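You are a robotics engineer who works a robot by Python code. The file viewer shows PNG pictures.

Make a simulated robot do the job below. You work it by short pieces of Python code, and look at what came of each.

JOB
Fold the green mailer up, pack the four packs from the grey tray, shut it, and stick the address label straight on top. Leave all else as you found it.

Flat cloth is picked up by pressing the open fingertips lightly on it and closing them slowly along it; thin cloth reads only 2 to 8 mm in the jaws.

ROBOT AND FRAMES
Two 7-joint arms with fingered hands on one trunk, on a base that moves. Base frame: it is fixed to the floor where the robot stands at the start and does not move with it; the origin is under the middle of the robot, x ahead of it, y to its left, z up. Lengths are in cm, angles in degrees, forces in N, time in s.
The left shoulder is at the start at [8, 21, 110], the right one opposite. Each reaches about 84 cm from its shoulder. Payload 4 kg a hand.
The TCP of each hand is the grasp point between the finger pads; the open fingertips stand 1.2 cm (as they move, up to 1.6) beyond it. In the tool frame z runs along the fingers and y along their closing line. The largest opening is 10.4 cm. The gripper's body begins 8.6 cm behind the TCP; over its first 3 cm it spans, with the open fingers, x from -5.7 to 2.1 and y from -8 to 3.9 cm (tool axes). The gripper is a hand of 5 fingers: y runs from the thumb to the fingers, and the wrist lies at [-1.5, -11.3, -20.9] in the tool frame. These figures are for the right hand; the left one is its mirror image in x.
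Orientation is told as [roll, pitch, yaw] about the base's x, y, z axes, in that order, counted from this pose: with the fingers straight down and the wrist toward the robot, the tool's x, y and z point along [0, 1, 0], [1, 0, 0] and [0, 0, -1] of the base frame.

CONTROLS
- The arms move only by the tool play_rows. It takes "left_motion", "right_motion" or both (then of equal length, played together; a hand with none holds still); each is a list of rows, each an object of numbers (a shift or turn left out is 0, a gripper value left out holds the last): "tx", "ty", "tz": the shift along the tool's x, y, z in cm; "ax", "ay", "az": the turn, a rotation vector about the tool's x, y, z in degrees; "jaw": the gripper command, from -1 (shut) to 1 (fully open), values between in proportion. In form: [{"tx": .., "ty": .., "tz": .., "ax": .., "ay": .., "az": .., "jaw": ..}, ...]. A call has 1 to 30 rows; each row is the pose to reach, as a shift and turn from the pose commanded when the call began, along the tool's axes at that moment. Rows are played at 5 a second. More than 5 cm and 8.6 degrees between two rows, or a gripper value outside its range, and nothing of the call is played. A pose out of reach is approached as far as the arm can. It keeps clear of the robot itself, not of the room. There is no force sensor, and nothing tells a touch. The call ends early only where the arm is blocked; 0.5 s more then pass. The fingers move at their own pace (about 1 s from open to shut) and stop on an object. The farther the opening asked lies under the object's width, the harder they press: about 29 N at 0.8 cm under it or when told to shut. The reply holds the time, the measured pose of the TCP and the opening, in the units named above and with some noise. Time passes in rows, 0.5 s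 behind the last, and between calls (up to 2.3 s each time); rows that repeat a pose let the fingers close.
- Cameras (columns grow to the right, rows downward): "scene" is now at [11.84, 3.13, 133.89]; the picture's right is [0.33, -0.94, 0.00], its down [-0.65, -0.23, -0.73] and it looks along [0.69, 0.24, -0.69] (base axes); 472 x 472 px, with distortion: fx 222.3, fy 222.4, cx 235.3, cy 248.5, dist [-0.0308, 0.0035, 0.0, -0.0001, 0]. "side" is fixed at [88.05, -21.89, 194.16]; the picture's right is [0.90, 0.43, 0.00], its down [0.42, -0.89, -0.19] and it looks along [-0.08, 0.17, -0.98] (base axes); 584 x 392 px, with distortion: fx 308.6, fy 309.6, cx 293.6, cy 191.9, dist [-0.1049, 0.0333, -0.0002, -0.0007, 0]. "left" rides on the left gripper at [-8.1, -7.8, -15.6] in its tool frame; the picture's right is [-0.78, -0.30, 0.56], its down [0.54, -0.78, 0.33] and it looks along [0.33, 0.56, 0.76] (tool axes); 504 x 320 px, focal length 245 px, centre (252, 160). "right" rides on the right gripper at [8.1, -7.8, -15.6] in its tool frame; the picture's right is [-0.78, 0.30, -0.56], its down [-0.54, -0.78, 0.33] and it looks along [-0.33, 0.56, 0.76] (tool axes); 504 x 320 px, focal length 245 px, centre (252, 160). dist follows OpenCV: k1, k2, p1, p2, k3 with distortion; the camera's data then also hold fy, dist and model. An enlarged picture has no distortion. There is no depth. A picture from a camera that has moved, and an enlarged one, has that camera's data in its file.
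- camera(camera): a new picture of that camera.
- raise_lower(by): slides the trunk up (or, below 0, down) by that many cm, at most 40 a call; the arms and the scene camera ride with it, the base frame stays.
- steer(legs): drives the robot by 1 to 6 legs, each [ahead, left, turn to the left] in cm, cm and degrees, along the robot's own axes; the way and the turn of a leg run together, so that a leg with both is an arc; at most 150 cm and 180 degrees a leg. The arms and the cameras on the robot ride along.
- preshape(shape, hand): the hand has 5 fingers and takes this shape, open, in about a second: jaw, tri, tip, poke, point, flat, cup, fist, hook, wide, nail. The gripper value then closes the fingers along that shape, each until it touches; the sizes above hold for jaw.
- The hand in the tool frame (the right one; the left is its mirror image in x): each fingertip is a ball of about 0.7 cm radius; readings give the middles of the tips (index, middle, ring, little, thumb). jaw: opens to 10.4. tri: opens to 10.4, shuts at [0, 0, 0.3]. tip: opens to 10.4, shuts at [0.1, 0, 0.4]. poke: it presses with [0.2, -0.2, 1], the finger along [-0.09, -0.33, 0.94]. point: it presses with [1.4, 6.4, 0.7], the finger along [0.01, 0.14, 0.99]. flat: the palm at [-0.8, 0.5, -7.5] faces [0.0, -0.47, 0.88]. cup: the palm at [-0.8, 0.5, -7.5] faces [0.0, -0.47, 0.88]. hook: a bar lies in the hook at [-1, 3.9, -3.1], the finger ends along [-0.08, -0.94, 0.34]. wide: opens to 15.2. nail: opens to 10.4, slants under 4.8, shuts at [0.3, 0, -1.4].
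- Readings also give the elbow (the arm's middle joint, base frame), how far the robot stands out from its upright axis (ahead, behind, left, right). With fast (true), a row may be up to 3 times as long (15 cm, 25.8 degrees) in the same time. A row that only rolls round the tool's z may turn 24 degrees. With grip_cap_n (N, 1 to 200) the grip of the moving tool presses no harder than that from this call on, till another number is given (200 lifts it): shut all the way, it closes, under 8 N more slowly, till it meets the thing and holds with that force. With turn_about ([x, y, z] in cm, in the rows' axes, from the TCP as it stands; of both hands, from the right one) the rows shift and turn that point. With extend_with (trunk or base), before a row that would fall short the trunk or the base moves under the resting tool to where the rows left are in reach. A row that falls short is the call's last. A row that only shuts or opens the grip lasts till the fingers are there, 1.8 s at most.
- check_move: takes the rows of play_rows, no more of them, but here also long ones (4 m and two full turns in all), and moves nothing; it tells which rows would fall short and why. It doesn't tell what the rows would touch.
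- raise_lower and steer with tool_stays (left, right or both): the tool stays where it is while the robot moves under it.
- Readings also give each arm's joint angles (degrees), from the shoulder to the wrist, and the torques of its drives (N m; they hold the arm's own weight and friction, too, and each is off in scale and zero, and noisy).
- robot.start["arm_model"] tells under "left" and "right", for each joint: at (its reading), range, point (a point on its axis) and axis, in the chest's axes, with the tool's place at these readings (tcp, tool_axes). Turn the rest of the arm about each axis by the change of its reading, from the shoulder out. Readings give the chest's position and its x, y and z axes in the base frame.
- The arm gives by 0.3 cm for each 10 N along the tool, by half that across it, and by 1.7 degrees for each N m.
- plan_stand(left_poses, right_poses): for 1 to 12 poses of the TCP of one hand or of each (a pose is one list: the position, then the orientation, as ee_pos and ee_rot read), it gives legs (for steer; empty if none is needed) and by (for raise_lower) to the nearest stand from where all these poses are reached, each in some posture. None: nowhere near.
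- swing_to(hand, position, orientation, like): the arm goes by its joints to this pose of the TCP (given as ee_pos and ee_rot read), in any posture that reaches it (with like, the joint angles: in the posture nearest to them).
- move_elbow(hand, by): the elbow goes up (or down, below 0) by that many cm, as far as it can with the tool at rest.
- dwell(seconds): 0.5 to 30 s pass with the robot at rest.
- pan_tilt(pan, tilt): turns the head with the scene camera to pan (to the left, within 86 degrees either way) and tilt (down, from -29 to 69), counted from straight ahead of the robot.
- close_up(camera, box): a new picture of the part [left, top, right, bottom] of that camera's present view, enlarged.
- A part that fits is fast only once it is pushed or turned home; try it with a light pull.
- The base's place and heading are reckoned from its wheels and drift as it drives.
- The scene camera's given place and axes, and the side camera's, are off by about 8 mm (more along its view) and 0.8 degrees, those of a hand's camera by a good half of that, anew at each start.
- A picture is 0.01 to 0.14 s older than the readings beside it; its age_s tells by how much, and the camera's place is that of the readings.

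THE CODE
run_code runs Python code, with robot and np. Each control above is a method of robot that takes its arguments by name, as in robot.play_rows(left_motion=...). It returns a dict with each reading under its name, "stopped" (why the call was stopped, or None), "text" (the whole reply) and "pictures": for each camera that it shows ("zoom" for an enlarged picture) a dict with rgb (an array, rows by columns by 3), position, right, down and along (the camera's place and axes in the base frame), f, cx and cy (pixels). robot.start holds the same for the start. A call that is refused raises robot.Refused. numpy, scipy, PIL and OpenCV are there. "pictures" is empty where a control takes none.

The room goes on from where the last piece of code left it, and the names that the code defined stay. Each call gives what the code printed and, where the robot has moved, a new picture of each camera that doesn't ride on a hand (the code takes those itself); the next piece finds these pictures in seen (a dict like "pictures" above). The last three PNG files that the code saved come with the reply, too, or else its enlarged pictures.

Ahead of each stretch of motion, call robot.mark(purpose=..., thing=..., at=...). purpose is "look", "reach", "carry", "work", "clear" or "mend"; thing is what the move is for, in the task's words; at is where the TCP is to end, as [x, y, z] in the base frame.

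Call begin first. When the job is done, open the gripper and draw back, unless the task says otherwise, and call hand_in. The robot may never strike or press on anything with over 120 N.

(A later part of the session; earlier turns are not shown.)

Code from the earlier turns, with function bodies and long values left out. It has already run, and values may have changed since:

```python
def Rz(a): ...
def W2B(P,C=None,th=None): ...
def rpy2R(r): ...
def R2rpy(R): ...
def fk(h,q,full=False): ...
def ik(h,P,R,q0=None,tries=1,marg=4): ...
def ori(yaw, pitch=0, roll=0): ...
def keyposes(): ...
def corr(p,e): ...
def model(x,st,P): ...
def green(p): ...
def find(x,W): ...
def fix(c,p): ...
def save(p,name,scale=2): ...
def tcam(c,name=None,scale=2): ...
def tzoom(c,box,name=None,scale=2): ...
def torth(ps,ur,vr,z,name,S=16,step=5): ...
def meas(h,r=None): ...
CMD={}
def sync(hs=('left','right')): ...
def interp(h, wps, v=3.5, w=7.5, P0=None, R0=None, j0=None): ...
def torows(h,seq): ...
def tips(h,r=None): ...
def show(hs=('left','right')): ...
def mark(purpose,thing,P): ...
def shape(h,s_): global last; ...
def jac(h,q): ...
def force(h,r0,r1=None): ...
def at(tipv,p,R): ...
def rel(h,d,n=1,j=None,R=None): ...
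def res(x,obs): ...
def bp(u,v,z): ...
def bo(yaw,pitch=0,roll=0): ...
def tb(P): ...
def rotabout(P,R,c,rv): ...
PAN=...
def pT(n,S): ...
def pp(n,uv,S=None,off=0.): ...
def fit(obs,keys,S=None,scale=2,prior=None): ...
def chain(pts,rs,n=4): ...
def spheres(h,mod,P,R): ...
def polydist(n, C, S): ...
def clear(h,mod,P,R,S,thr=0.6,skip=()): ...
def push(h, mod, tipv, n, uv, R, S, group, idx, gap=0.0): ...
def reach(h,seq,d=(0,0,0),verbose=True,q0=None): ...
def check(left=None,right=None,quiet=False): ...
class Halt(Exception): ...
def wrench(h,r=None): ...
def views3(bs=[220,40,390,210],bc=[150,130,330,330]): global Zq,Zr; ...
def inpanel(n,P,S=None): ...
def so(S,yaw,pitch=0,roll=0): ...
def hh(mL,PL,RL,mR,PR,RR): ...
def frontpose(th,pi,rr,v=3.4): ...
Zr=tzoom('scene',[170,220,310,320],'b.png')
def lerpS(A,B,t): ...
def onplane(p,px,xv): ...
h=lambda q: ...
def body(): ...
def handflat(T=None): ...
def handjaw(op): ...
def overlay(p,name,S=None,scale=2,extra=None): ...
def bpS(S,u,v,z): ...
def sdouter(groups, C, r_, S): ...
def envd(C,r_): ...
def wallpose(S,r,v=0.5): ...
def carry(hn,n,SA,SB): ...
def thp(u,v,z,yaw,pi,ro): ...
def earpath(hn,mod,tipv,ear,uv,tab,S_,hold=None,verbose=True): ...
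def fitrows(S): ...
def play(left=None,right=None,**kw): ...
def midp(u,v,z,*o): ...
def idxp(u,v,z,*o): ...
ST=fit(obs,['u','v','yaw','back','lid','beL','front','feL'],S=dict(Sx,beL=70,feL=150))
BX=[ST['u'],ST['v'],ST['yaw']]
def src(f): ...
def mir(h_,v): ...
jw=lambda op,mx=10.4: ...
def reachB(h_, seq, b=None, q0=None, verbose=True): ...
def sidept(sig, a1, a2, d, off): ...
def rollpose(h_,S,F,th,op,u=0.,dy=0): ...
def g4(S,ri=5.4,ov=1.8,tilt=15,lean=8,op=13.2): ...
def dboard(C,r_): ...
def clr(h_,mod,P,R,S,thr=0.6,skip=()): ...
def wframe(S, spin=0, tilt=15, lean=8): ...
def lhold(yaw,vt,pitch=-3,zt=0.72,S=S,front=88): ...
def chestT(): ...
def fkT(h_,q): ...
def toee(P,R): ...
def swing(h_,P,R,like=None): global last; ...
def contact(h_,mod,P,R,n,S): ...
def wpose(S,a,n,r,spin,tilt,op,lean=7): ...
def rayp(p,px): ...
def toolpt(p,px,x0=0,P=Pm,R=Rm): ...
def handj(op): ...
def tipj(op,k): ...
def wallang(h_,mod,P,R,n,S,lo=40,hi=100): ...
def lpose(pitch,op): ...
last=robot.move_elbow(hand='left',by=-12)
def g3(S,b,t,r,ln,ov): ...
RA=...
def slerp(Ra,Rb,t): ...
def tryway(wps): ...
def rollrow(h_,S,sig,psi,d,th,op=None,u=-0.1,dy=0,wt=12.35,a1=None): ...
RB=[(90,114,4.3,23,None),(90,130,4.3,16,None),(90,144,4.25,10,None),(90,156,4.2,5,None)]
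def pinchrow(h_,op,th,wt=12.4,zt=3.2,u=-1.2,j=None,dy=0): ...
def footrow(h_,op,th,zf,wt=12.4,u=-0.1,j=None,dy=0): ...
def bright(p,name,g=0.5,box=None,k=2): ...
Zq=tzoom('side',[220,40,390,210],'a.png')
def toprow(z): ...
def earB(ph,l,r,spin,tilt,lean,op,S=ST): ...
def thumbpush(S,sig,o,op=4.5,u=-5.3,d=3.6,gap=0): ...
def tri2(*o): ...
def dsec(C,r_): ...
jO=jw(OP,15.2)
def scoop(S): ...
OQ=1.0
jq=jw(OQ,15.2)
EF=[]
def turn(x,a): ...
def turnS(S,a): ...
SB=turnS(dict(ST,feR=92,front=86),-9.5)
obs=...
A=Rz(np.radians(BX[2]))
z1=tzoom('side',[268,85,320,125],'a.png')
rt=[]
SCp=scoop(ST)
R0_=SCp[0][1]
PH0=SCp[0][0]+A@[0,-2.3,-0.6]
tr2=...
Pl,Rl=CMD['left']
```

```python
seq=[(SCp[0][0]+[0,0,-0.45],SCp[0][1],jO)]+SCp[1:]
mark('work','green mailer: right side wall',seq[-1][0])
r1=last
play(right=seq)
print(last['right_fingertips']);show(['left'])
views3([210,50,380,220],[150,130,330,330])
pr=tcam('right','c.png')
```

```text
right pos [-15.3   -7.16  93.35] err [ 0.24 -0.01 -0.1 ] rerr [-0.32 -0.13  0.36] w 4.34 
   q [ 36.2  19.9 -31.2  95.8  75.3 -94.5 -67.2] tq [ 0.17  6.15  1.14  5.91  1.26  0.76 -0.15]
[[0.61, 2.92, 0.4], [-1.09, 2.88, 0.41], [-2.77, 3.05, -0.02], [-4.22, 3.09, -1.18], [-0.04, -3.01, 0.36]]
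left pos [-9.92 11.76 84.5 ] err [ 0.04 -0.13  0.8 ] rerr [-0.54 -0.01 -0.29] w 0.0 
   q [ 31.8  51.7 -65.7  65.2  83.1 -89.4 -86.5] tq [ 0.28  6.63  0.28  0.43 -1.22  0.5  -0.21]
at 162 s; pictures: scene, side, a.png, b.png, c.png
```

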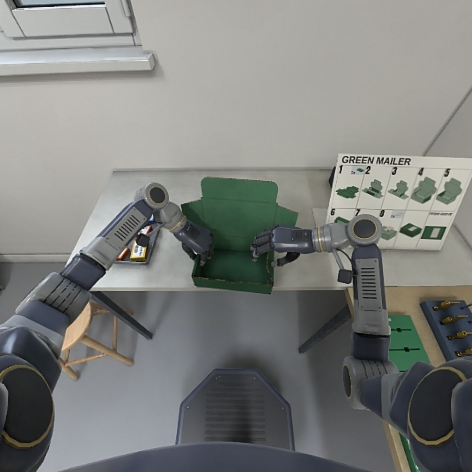

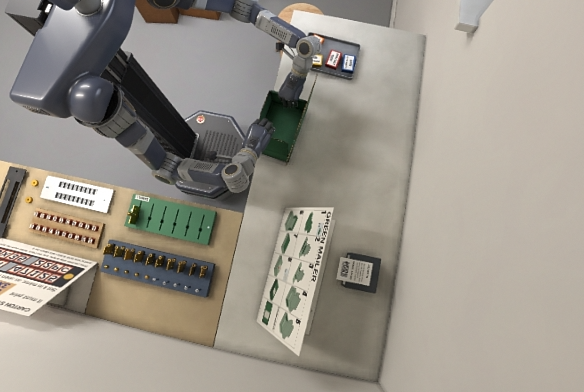

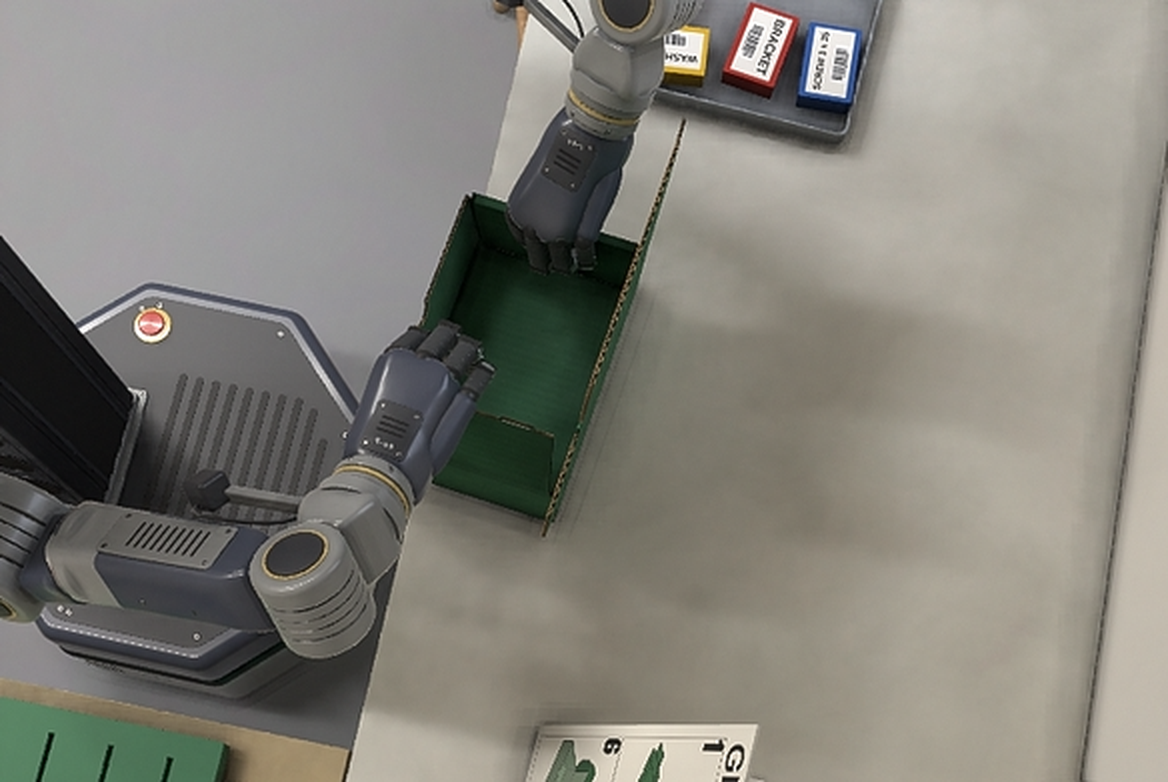

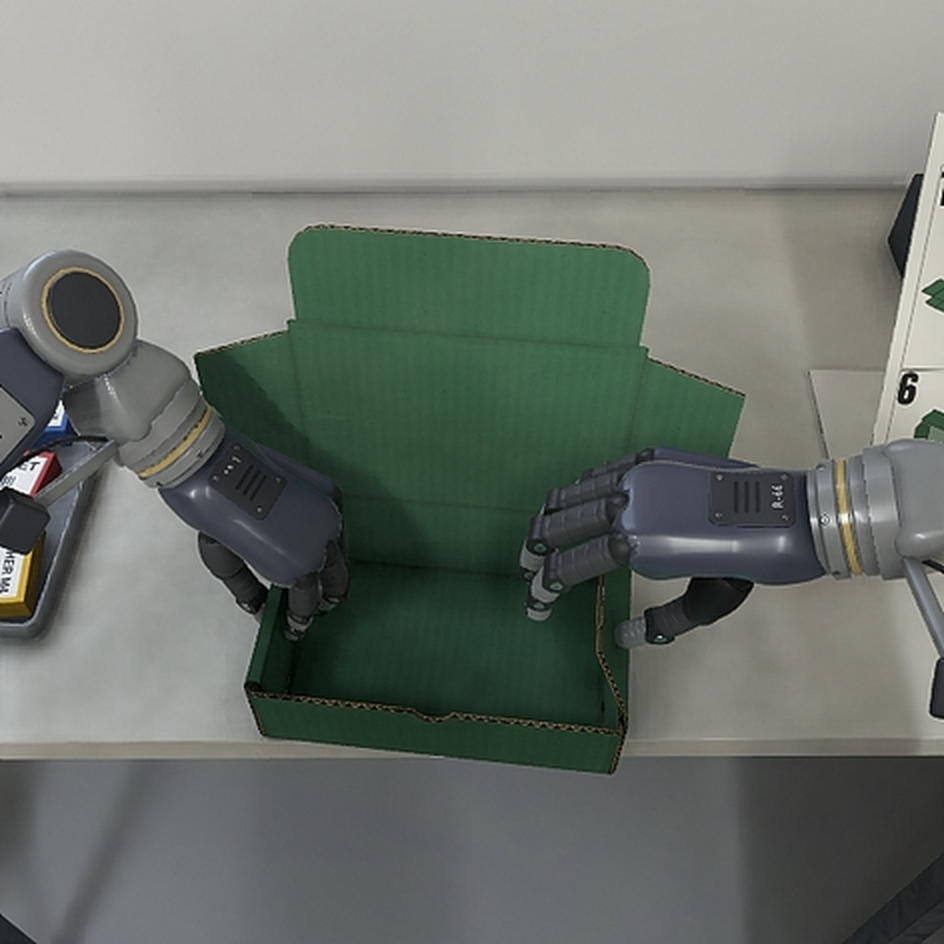

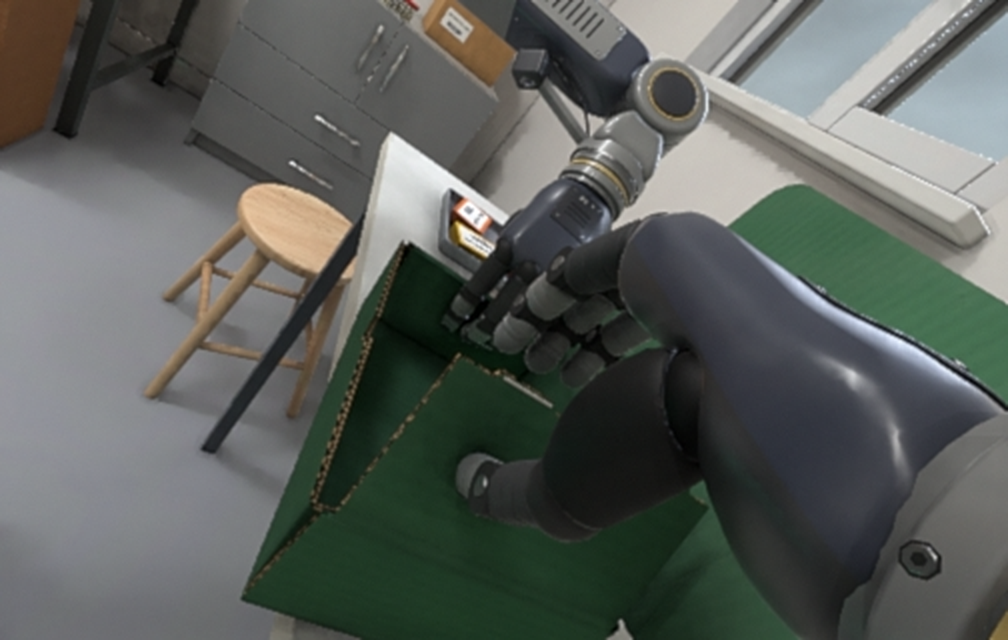

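```python
views3()
show()
pr=tcam('right'); bright(pr,'c.png',1.0)
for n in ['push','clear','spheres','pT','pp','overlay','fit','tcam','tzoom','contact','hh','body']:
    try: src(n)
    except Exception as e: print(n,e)
print(PAN)
```

```text
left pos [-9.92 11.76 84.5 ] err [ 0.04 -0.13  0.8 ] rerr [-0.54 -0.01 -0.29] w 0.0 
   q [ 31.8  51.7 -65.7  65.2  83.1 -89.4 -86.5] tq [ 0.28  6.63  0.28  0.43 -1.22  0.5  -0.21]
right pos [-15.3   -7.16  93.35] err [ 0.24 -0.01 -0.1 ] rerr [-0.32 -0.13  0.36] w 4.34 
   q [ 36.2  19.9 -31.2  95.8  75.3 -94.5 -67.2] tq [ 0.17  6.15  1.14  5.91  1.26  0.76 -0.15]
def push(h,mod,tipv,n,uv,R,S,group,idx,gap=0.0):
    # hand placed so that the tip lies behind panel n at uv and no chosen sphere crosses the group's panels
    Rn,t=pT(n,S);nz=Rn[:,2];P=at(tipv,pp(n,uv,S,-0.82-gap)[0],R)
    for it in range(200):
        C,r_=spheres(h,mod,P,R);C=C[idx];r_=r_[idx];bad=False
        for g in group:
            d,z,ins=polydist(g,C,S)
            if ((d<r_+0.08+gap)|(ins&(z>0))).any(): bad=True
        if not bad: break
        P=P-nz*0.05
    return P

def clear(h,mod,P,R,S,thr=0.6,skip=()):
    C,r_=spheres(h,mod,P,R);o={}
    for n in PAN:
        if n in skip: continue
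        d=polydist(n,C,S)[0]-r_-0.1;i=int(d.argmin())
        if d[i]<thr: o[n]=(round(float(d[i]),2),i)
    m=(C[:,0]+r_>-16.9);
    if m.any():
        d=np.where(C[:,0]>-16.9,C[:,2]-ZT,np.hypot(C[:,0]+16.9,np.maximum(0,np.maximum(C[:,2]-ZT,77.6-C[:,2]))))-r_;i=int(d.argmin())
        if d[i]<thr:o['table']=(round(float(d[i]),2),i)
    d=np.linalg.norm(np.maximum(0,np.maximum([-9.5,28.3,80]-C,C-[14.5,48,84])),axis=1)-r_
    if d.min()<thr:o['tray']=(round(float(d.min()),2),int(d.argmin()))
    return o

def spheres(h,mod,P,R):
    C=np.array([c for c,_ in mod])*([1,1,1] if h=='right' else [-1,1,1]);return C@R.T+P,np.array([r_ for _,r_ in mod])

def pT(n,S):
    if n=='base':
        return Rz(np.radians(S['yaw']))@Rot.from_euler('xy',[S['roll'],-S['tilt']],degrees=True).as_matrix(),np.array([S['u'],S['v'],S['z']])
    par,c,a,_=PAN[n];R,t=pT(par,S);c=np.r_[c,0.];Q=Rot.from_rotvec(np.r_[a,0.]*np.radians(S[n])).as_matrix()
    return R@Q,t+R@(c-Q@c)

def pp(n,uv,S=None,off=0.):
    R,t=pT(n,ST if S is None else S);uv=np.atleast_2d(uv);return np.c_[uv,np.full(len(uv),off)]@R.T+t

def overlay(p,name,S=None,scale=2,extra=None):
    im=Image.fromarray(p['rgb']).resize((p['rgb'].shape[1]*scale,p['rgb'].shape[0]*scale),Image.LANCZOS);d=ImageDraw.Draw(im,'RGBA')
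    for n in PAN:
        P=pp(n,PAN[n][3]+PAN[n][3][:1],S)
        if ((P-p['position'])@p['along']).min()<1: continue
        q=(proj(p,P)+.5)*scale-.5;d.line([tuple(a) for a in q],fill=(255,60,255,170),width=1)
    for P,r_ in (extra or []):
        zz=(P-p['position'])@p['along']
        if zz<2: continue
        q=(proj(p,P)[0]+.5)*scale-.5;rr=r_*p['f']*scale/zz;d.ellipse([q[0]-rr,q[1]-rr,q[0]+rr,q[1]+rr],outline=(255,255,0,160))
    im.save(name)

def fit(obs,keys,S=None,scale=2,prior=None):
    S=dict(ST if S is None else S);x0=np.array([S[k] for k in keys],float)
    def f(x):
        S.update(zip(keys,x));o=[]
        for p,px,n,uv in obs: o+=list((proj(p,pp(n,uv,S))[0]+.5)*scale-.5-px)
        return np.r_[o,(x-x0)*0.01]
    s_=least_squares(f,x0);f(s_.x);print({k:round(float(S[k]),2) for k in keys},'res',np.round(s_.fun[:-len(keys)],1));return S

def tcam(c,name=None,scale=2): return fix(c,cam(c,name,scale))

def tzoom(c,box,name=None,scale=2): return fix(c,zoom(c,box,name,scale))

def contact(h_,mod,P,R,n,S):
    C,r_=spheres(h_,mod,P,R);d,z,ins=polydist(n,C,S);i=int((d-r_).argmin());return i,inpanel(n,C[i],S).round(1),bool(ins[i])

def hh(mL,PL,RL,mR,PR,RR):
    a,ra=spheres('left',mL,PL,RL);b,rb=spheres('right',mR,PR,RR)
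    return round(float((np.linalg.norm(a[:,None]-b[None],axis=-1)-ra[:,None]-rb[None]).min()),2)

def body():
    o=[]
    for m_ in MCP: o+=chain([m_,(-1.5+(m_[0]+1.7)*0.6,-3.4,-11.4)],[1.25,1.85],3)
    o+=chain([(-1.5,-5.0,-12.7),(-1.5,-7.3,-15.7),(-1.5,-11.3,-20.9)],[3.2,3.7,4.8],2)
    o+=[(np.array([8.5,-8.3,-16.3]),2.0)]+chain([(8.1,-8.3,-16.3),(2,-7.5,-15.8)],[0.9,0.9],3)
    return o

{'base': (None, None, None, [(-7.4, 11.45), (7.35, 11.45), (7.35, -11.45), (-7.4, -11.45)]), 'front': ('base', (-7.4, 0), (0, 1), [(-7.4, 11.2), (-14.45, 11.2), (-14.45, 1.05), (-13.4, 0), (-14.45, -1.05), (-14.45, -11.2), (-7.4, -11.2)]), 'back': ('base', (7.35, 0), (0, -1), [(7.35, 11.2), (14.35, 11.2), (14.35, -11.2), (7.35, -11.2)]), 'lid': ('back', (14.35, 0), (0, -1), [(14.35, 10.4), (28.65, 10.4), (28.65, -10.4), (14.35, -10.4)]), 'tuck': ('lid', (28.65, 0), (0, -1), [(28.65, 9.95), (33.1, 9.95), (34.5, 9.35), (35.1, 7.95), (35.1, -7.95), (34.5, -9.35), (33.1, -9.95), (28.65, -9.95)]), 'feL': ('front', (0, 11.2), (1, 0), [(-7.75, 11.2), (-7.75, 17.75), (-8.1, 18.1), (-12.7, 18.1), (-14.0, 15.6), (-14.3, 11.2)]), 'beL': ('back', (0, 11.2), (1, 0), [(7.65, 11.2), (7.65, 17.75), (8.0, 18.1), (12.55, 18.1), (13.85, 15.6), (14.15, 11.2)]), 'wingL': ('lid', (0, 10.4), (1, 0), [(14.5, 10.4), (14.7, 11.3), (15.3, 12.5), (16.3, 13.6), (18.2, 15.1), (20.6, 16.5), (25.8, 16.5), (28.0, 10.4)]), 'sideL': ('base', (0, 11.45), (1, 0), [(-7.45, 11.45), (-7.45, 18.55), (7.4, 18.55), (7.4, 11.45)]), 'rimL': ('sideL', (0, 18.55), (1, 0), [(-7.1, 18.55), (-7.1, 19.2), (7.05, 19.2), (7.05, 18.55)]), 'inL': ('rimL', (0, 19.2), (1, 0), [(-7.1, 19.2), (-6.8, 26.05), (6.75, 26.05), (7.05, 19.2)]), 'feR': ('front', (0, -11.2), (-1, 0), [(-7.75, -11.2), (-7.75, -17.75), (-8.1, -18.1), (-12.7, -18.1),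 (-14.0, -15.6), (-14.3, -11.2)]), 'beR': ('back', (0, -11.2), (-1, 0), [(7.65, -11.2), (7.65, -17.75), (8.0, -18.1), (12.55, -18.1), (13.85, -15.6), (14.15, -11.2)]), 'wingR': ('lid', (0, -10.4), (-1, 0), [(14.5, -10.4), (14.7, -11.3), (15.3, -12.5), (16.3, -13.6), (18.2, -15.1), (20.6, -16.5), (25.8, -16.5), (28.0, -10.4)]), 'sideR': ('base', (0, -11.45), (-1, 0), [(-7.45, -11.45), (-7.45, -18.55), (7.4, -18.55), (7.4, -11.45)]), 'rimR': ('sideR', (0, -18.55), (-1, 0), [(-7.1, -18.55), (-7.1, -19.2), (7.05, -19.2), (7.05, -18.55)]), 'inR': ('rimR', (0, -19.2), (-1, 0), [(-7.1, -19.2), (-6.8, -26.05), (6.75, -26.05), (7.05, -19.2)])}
at 162 s; pictures: a.png, b.png, c.png
```

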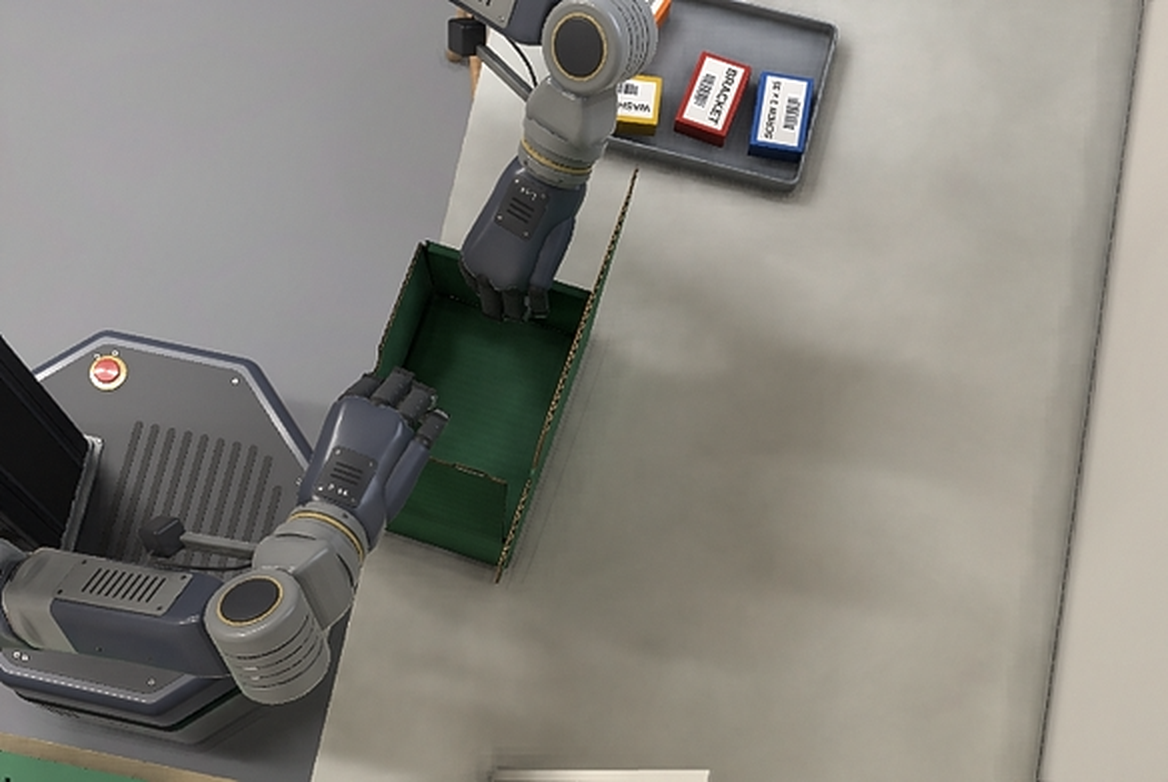

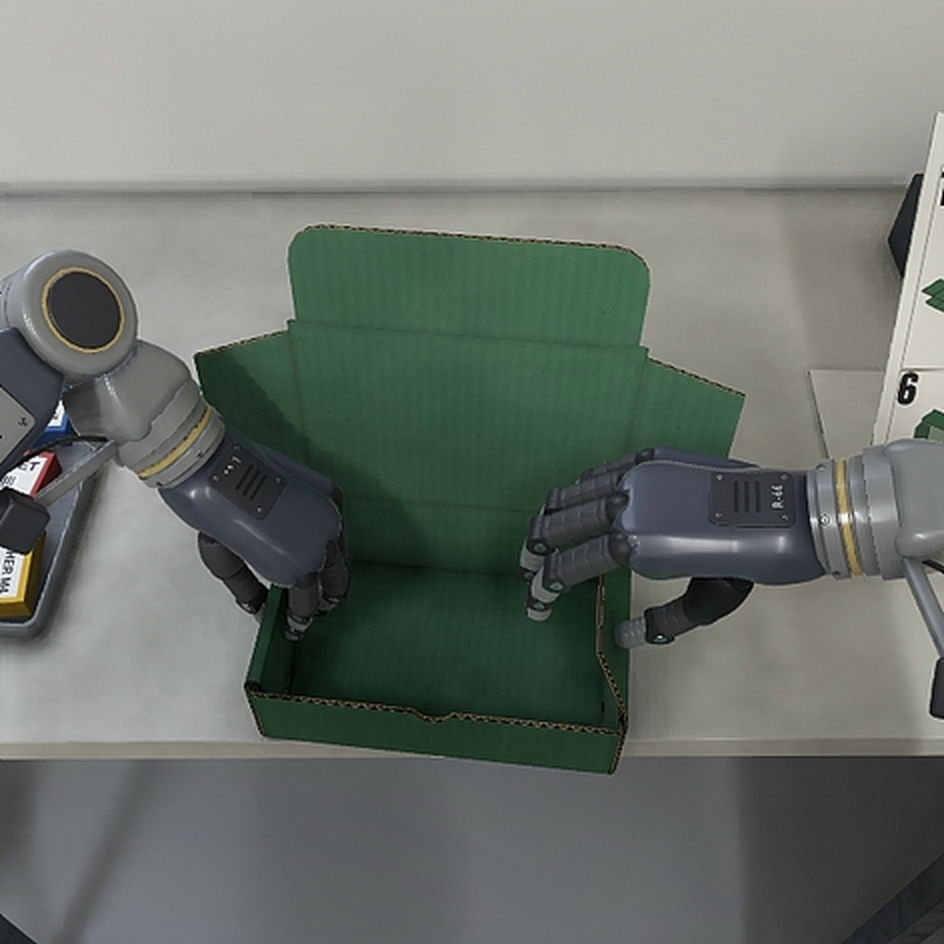

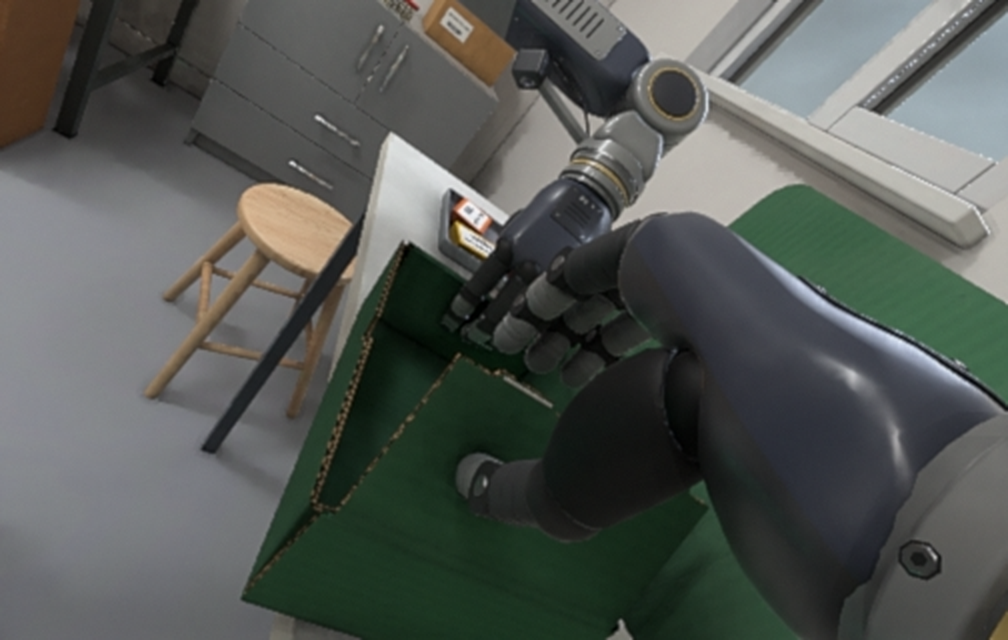

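```python
j15=lambda j:jw((j+1)*5.2,15.2)
def w15(row): return (row[0],row[1],j15(row[2]))+tuple(row[3:])
P,R=meas('right')
print('thumb',tb(P+R@tipj(4.4,'t')),'mid',tb(P+R@tipj(4.4,'m')))
S44=dict(ST,sideR=44,rimR=3,inR=1,feR=90,beR=90)
row,S2,op=rollrow('right',ST,*RA[0],u=0.1)
print('RA0',row[0],tb(row[0]+row[1]@tipj(3.2,'m')),tb(row[0]+row[1]@tipj(3.2,'t')),clr('right',handj(3.2),row[0],row[1],S2))
def trow(op,pitch,u,w,z,k='m',yaw=90):
    R=bo(yaw,pitch);return (at(tipj(op,k),bp(u,-w,z),R),R,jw(op,15.2))
W=[trow(4.4,31,-3.2,16.5,11.8,'t',88),trow(4.0,35,-2.2,22.0,11.6,'t',88),trow(3.2,39,0.1,22.5,13.8,'m',89),trow(3.2,42,0.1,25.0,11.9,'m',90)]
for r_,op in zip(W,[4.4,4,3.2,3.2]):
    print(r_[0].round(1),tb(r_[0]+r_[1]@tipj(op,'m')).round(1),clr('right',handj(op),r_[0],r_[1],S44,1.5),dsec(*spheres('right',handj(op),r_[0],r_[1])).min().round(1))
rows=interp('right',W)
print(len(rows),check(right=rows+[w15(row)]))
print(last['right_fingertips'])
```

```text
thumb [ -3.72 -10.64  11.42] mid [-2.48 -5.42 14.07]
RA0 [-14.56 -23.23  87.41] [  0.1  -22.03   8.38] [ -1.   -25.58   5.31] {'inR': (0.0, 48)}
[-15.5 -13.1  93.9] [ -1.9 -11.4  14.7] {} 20.2
[-15.2 -19.   93.7] [ -0.9 -17.5  14.7] {'inR': (0.37, 93)} 15.9
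[-14.7 -23.7  92.9] [  0.1 -22.5  13.8] {} 12.8
[-14.9 -26.2  90.9] [  0.1 -25.   11.9] {} 9.8
7 True
[[0.61, 2.92, 0.4], [-1.09, 2.88, 0.41], [-2.77, 3.05, -0.02], [-4.22, 3.09, -1.18], [-0.04, -3.01, 0.36]]
at 162 s; pictures: scene, side
```

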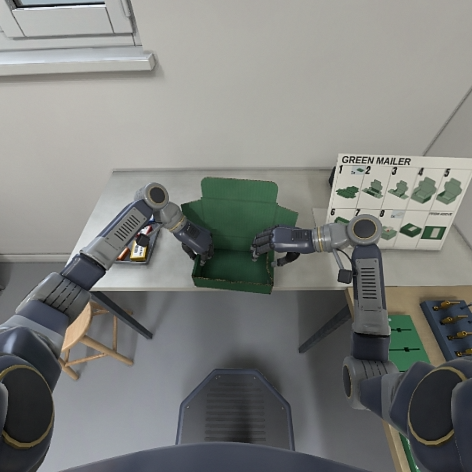

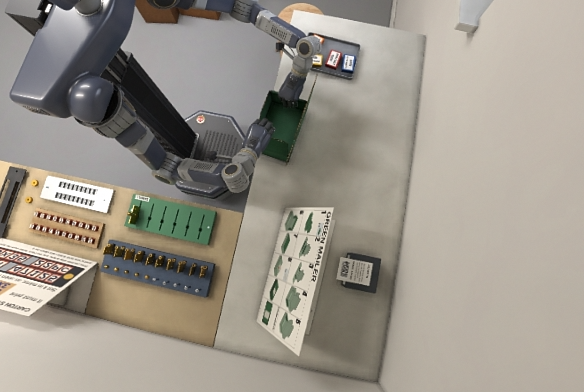

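```python
mark('reach','green mailer right side wall',W[-1][0])
play(right=rows)
show(['right'])
views3([220,60,390,230],[170,150,350,330])
pr=tcam('right'); 
overlay(pr,'c.png',S44)
```

```text
right pos [-14.87 -26.14  90.89] err [ 0.05  0.04 -0.05] rerr [-0.19  0.1   0.22] w 3.2 
   q [  58.8   36.2  -35.6   59.7   98.3 -111.9  -94.1] tq [-0.04  9.98  2.3   5.3   1.29 -0.26 -0.1 ]
right pos [-14.87 -26.14  90.89] err [ 0.05  0.04 -0.05] rerr [-0.19  0.1   0.22] w 3.2 
   q [  58.8   36.2  -35.6   59.7   98.3 -111.9  -94.1] tq [-0.04  9.98  2.3   5.3   1.29 -0.26 -0.1 ]
at 163 s; pictures: scene, side, a.png, b.png, c.png
```

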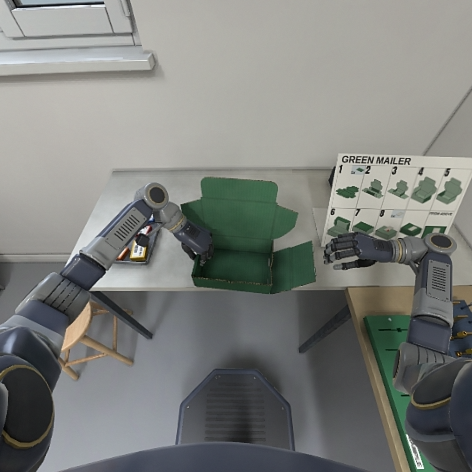

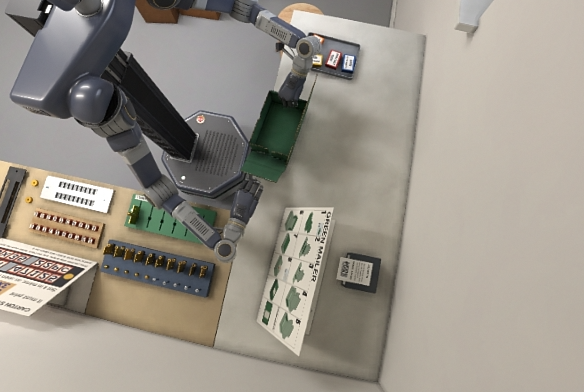

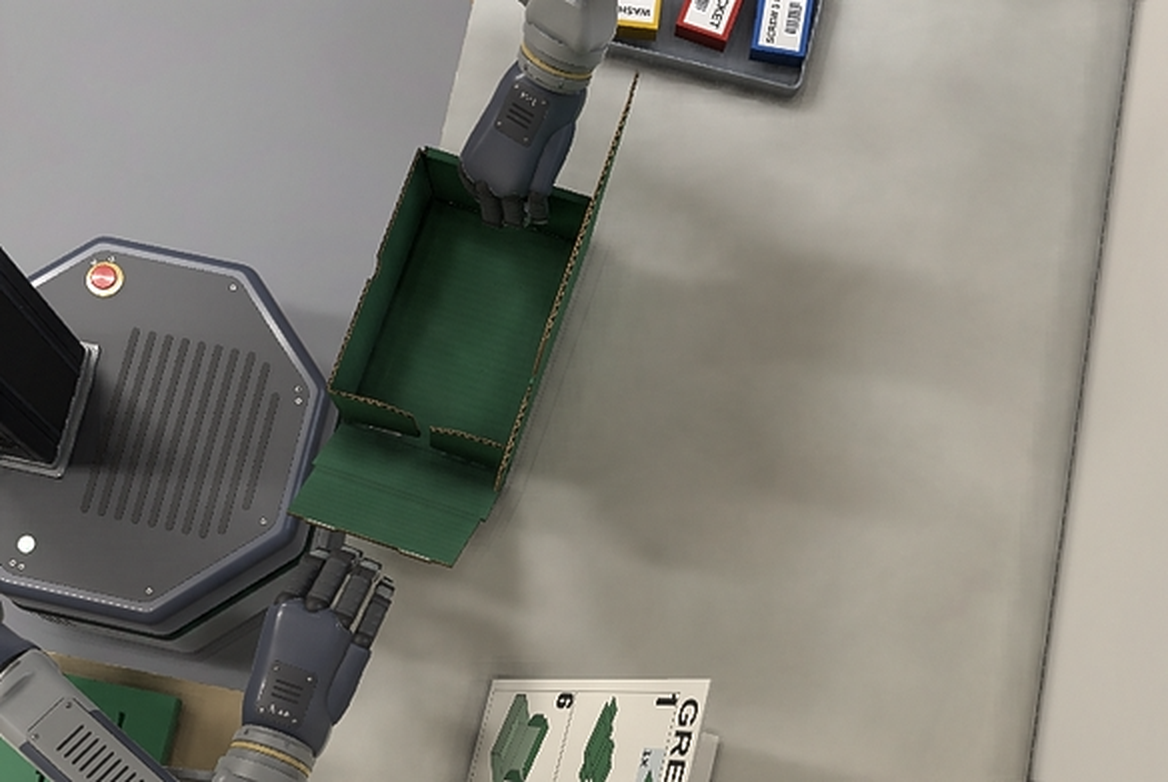

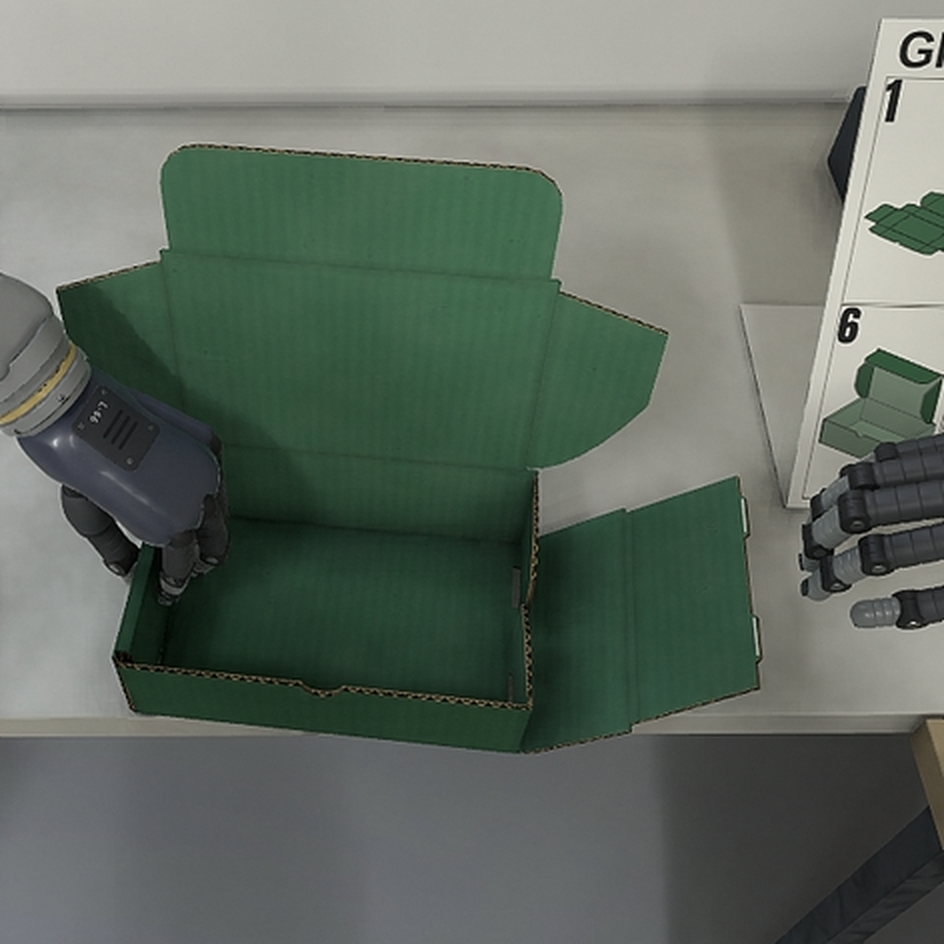

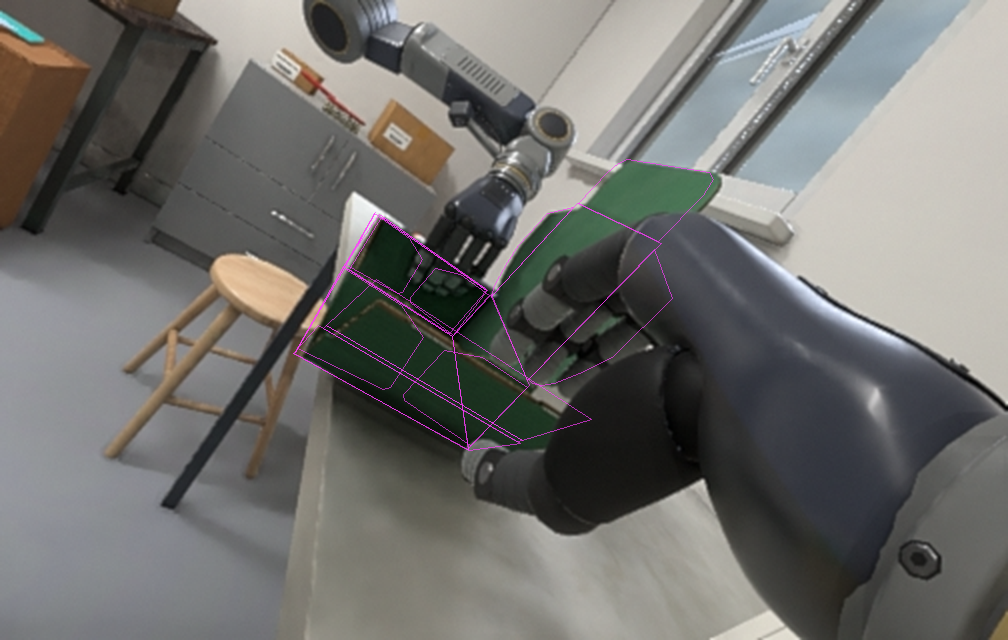

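```python
S0=dict(ST,sideR=42,rimR=3,inR=1,feR=90,beR=90)
obs=[(Zr,(114,655),'front',(-14.45,11.2)),(Zr,(531,706),'front',(-14.45,-11.2)),(Zr,(739,477),'inR',(6.75,-26.05)),(Zr,(759,688),'inR',(-6.8,-26.05)),(Zr,(628,508),'sideR',(7.4,-18.55)),(Zr,(632,731),'sideR',(-7.45,-18.55)),
(Zr,(161,250),'lid',(28.65,10.4)),(Zr,(560,280),'lid',(28.65,-10.4)),(Zr,(523,752),'base',(-7.4,-11.45)),(Zr,(132,710),'base',(-7.4,11.45)),
(Zq,(421,147),'front',(-14.45,11.2)),(Zq,(329,386),'front',(-14.45,-11.2)),(Zq,(288,514),'inR',(-6.8,-26.05)),(Zq,(451,567),'inR',(6.75,-26.05))]
S1=fit(obs,['u','v','yaw','front','back','sideR','rimR'],S0)
overlay(Zr,'b.png',S1);overlay(Zq,'a.png',S1)
```

```text
{'u': -10.41, 'v': 0.51, 'yaw': -6.75, 'front': 86.41, 'back': 84.64, 'sideR': 37.6, 'rimR': 4.88} res [ 4.5  5.4 -1.4 -1.9 -1.2  1.5 -1.3  0.4 -2.8  3.6 -1.4 -0.4  2.7 -0.3 -1.8  1.2 -4.4 -1.6  3.4 -1.5  1.2  2.1  0.7  3.3 -0.7 -0.4  0.7  1.1]
at 163 s; pictures: b.png, a.png
```

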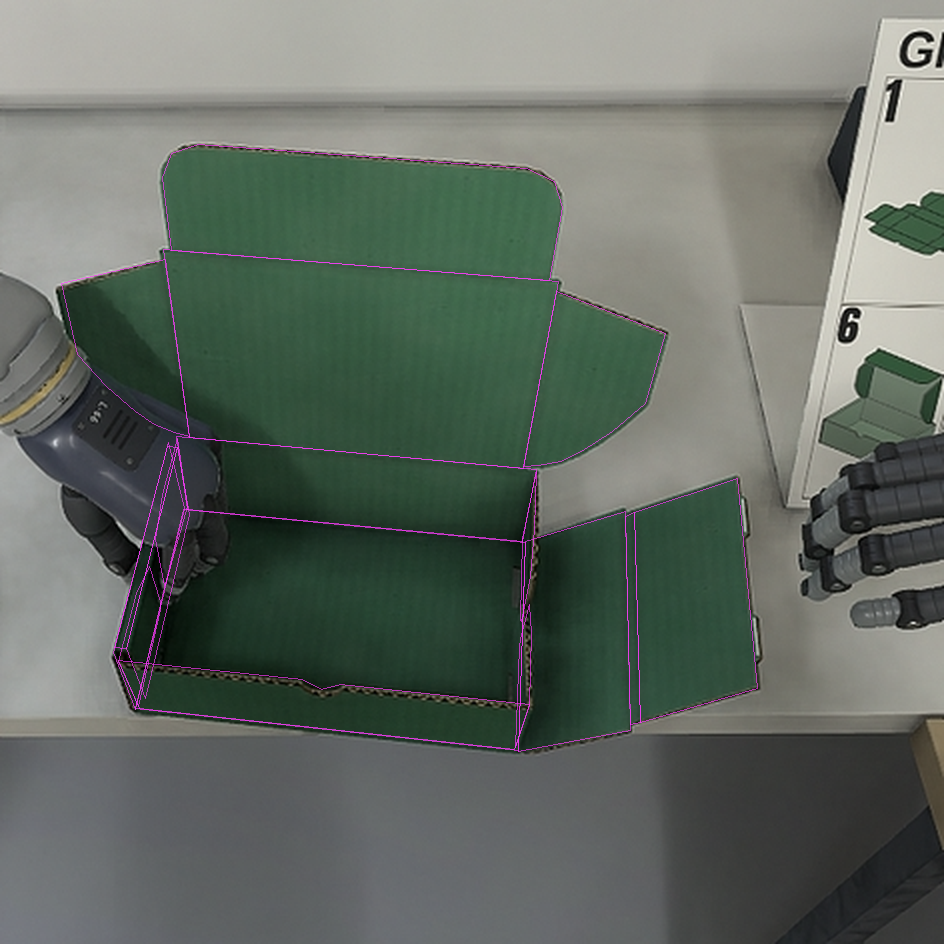

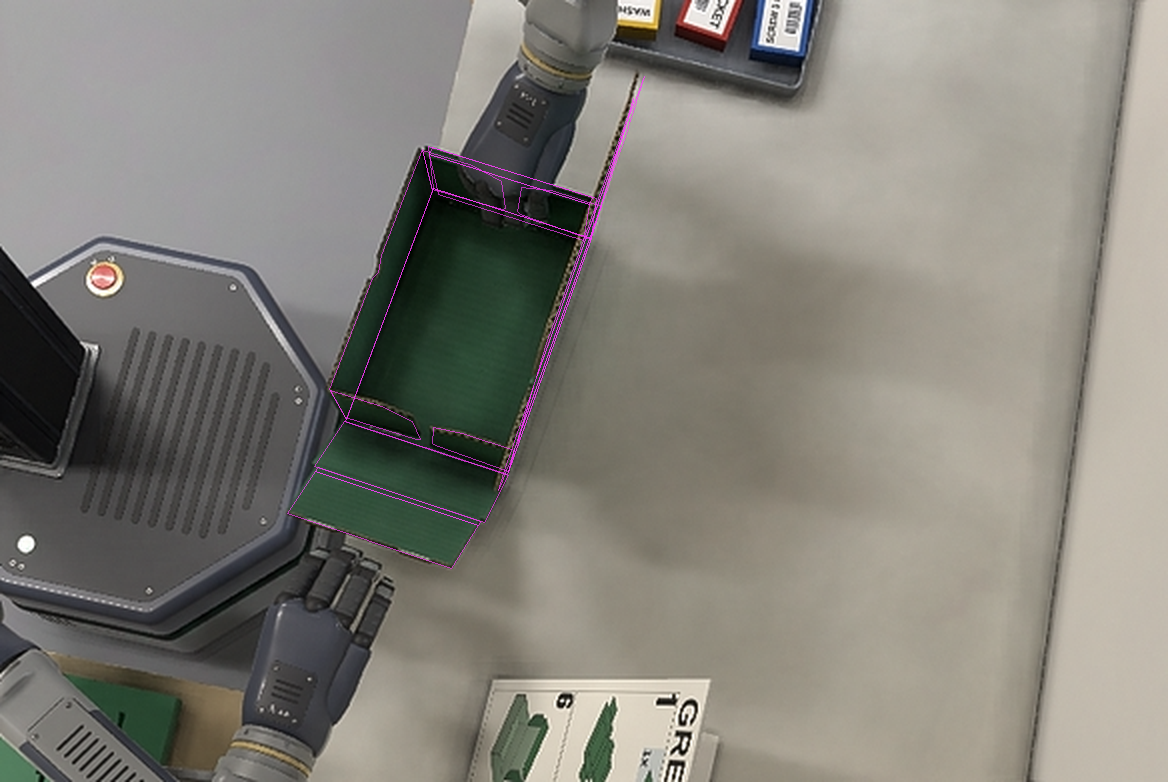

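```python
ST.update(u=-10.55,v=0.5,yaw=-6.8,front=86.4,back=85,sideR=37.6,rimR=4,inR=1,feR=90,beR=90)
BX[:]=[ST['u'],ST['v'],ST['yaw']];A=Rz(np.radians(BX[2]))
W=[trow(3.2,42,0.1,25.0,9.6),trow(3.2,42,0.1,24.2,8.2)]
for r_ in W: print(r_[0].round(1),clr('right',handj(3.2),r_[0],r_[1],ST,1.2))
K=[(38,5,5.7,42,3.2),(46,5,5.7,42,3.2)]+RA[1:]
for k in K:
    row,S2,op=rollrow('right',ST,*k,u=0.1);W.append(w15(row))
    print(k,row[0].round(1),'m',tb(row[0]+row[1]@tipj(op,'m')).round(1),'t',tb(row[0]+row[1]@tipj(op,'t')).round(1),clr('right',handj(op),row[0],row[1],S2,0.8),hh(handj(0),*meas('left'),handj(op),row[0],row[1]))
rows=interp('right',W,v=2.6);print(len(rows),check(right=rows))
for k in RB:
    row,S2,op=rollrow('right',ST,*k,u=0.1,wt=12.45)
    print(k,round(op,2),row[0].round(1),'m',tb(row[0]+row[1]@tipj(op,'m')).round(1),'t',tb(row[0]+row[1]@tipj(op,'t')).round(1),clr('right',handj(op),row[0],row[1],S2,0.8),hh(handj(0),*meas('left'),handj(op),row[0],row[1]))
```

```text
[-14.7 -26.2  88.6] {}
[-14.6 -25.4  87.2] {'inR': (1.04, 50)}
(38, 5, 5.7, 42, 3.2) [-14.5 -24.   86.5] m [  0.1 -22.8   7.4] t [ -1.  -26.3   4.4] {'inR': (0.0, 48)} 29.27
(46, 5, 5.7, 42, 3.2) [-14.3 -22.6  88.1] m [  0.1 -21.4   9.1] t [ -1. -25.   6.] {'inR': (0.02, 48)} 27.92
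(54, 3, 5.6, 42, 3.2) [-14.1 -21.2  89.3] m [  0.1 -20.   10.2] t [ -1.  -23.6   7.2] {'inR': (0.02, 48)} 26.59
(66, 4, 5.5, 41, 3.2) [-13.8 -18.5  90.9] m [  0.1 -17.3  11.9] t [ -1.  -20.9   8.9] {'inR': (-0.01, 49)} 24.04
(78, 6, 5.3, 40, 3.6) [-13.5 -15.8  91.7] m [  0.1 -14.4  12.7] t [ -1.  -18.3   9.5] {'inR': (-0.0, 38)} 21.2
(89, 12, 5.1, 40, 4.1) [-13.2 -13.   91.6] m [  0.1 -11.3  12.8] t [ -1.  -15.7   9.3] {'inR': (-0.0, 38)} 18.14
(90, 32, 4.9, 40, 4.7) [-12.9 -11.2  90.8] m [ 0.1 -9.3 12.2] t [ -1.  -14.1   8.3] {'inR': (-0.0, 38)} 16.09
(90, 54, 4.7, 40, 5.3) [-12.8  -9.8  89.3] m [ 0.1 -7.7 10.9] t [ -1.  -13.    6.6] {'sideR': (0.6, 93), 'rimR': (0.65, 93), 'inR': (-0.0, 38)} 14.45
(90, 76, 4.5, 37, 5.3) [-12.7  -8.9  87.8] m [ 0.1 -6.7  9.2] t [ -1.  -12.2   5.2] {'feR': (0.1, 93), 'sideR': (-0.15, 93), 'inR': (-0.0, 38)} 13.28
(90, 98, 4.5, 30, 5.3) [-12.7  -8.7  86.3] m [ 0.1 -6.2  7.3] t [ -1.  -12.2   4. ] {'feR': (0.07, 93), 'sideR': (-0.18, 93), 'inR': (-0.0, 38)} 12.79
15 True
(90, 114, 4.3, 23, None) 4.89 [-12.7  -8.9  85.4] m [ 0.1 -6.5  6. ] t [ -1.  -12.4   3.6] {'feR': (0.35, 93), 'sideR': (0.1, 93), 'inR': (-0.0, 38)} 13.16
(90, 130, 4.3, 16, None) 4.17 [-12.7  -9.1  84.8] m [ 0.1 -7.   4.9] t [ -1.  -12.4   3.4] {'feR': (0.35, 93), 'sideR': (0.1, 93), 'inR': (-0.0, 38)} 13.31
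(90, 144, 4.25, 10, None) 3.38 [-12.7  -9.4  84.3] m [ 0.1 -7.6  4. ] t [ -1.  -12.5   3.3] {'feR': (0.35, 93), 'sideR': (0.1, 93), 'inR': (-0.0, 38)} 13.32
(90, 156, 4.2, 5, None) 2.62 [-12.8  -9.7  84. ] m [ 0.1 -8.3  3.5] t [ -1.  -12.4   3.2] {'feR': (0.35, 93), 'sideR': (0.1, 93), 'inR': (0.0, 38)} 13.43
at 163 s; pictures: scene, side
```

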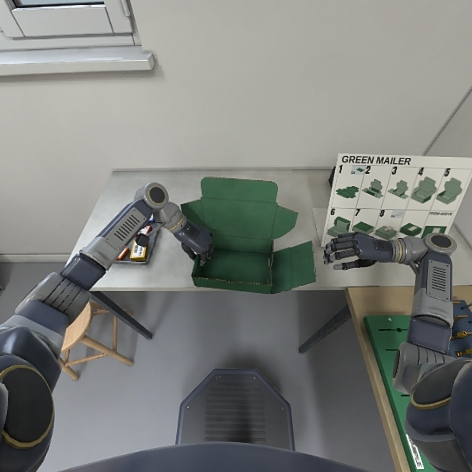

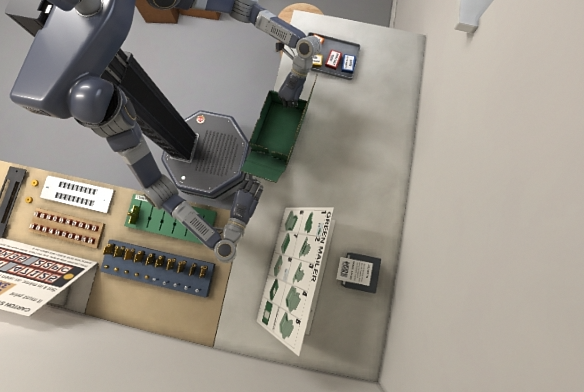

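```python
mark('work','green mailer right side wall',W[-1][0])
r0=last
play(right=rows)
show()
views3([220,60,390,230],[170,150,350,330])
pr=tcam('right'); 
row,S2,op=rollrow('right',ST,*RA[-1],u=0.1)
overlay(pr,'c.png',S2)
print(last['right_fingertips'])
```

```text
right pos [-12.67  -8.5   86.34] err [-0.02  0.17  0.08] rerr [-0.2   0.02  0.3 ] w 5.3 
   q [ 46.4  25.3 -47.8  77.7  84.8 -86.1 -82.9] tq [-0.01  6.55  1.48  5.83  0.82  0.22 -0.06]
left pos [-10.01  11.64  84.44] err [-0.05 -0.25  0.74] rerr [-0.57 -0.1  -0.19] w 0.0 
   q [ 31.8  51.7 -65.7  65.3  83.2 -89.4 -86.5] tq [ 0.39  7.03  0.15  0.36 -1.26  0.34 -0.15]
right pos [-12.67  -8.5   86.34] err [-0.02  0.17  0.08] rerr [-0.2   0.02  0.3 ] w 5.3 
   q [ 46.4  25.3 -47.8  77.7  84.8 -86.1 -82.9] tq [-0.01  6.55  1.48  5.83  0.82  0.22 -0.06]
[[0.6, 3.39, 0.36], [-1.12, 3.41, 0.43], [-2.81, 3.41, 0.01], [-4.22, 3.59, -1.18], [-0.03, -3.39, 0.28]]
at 167 s; pictures: scene, side, a.png, b.png, c.png
```

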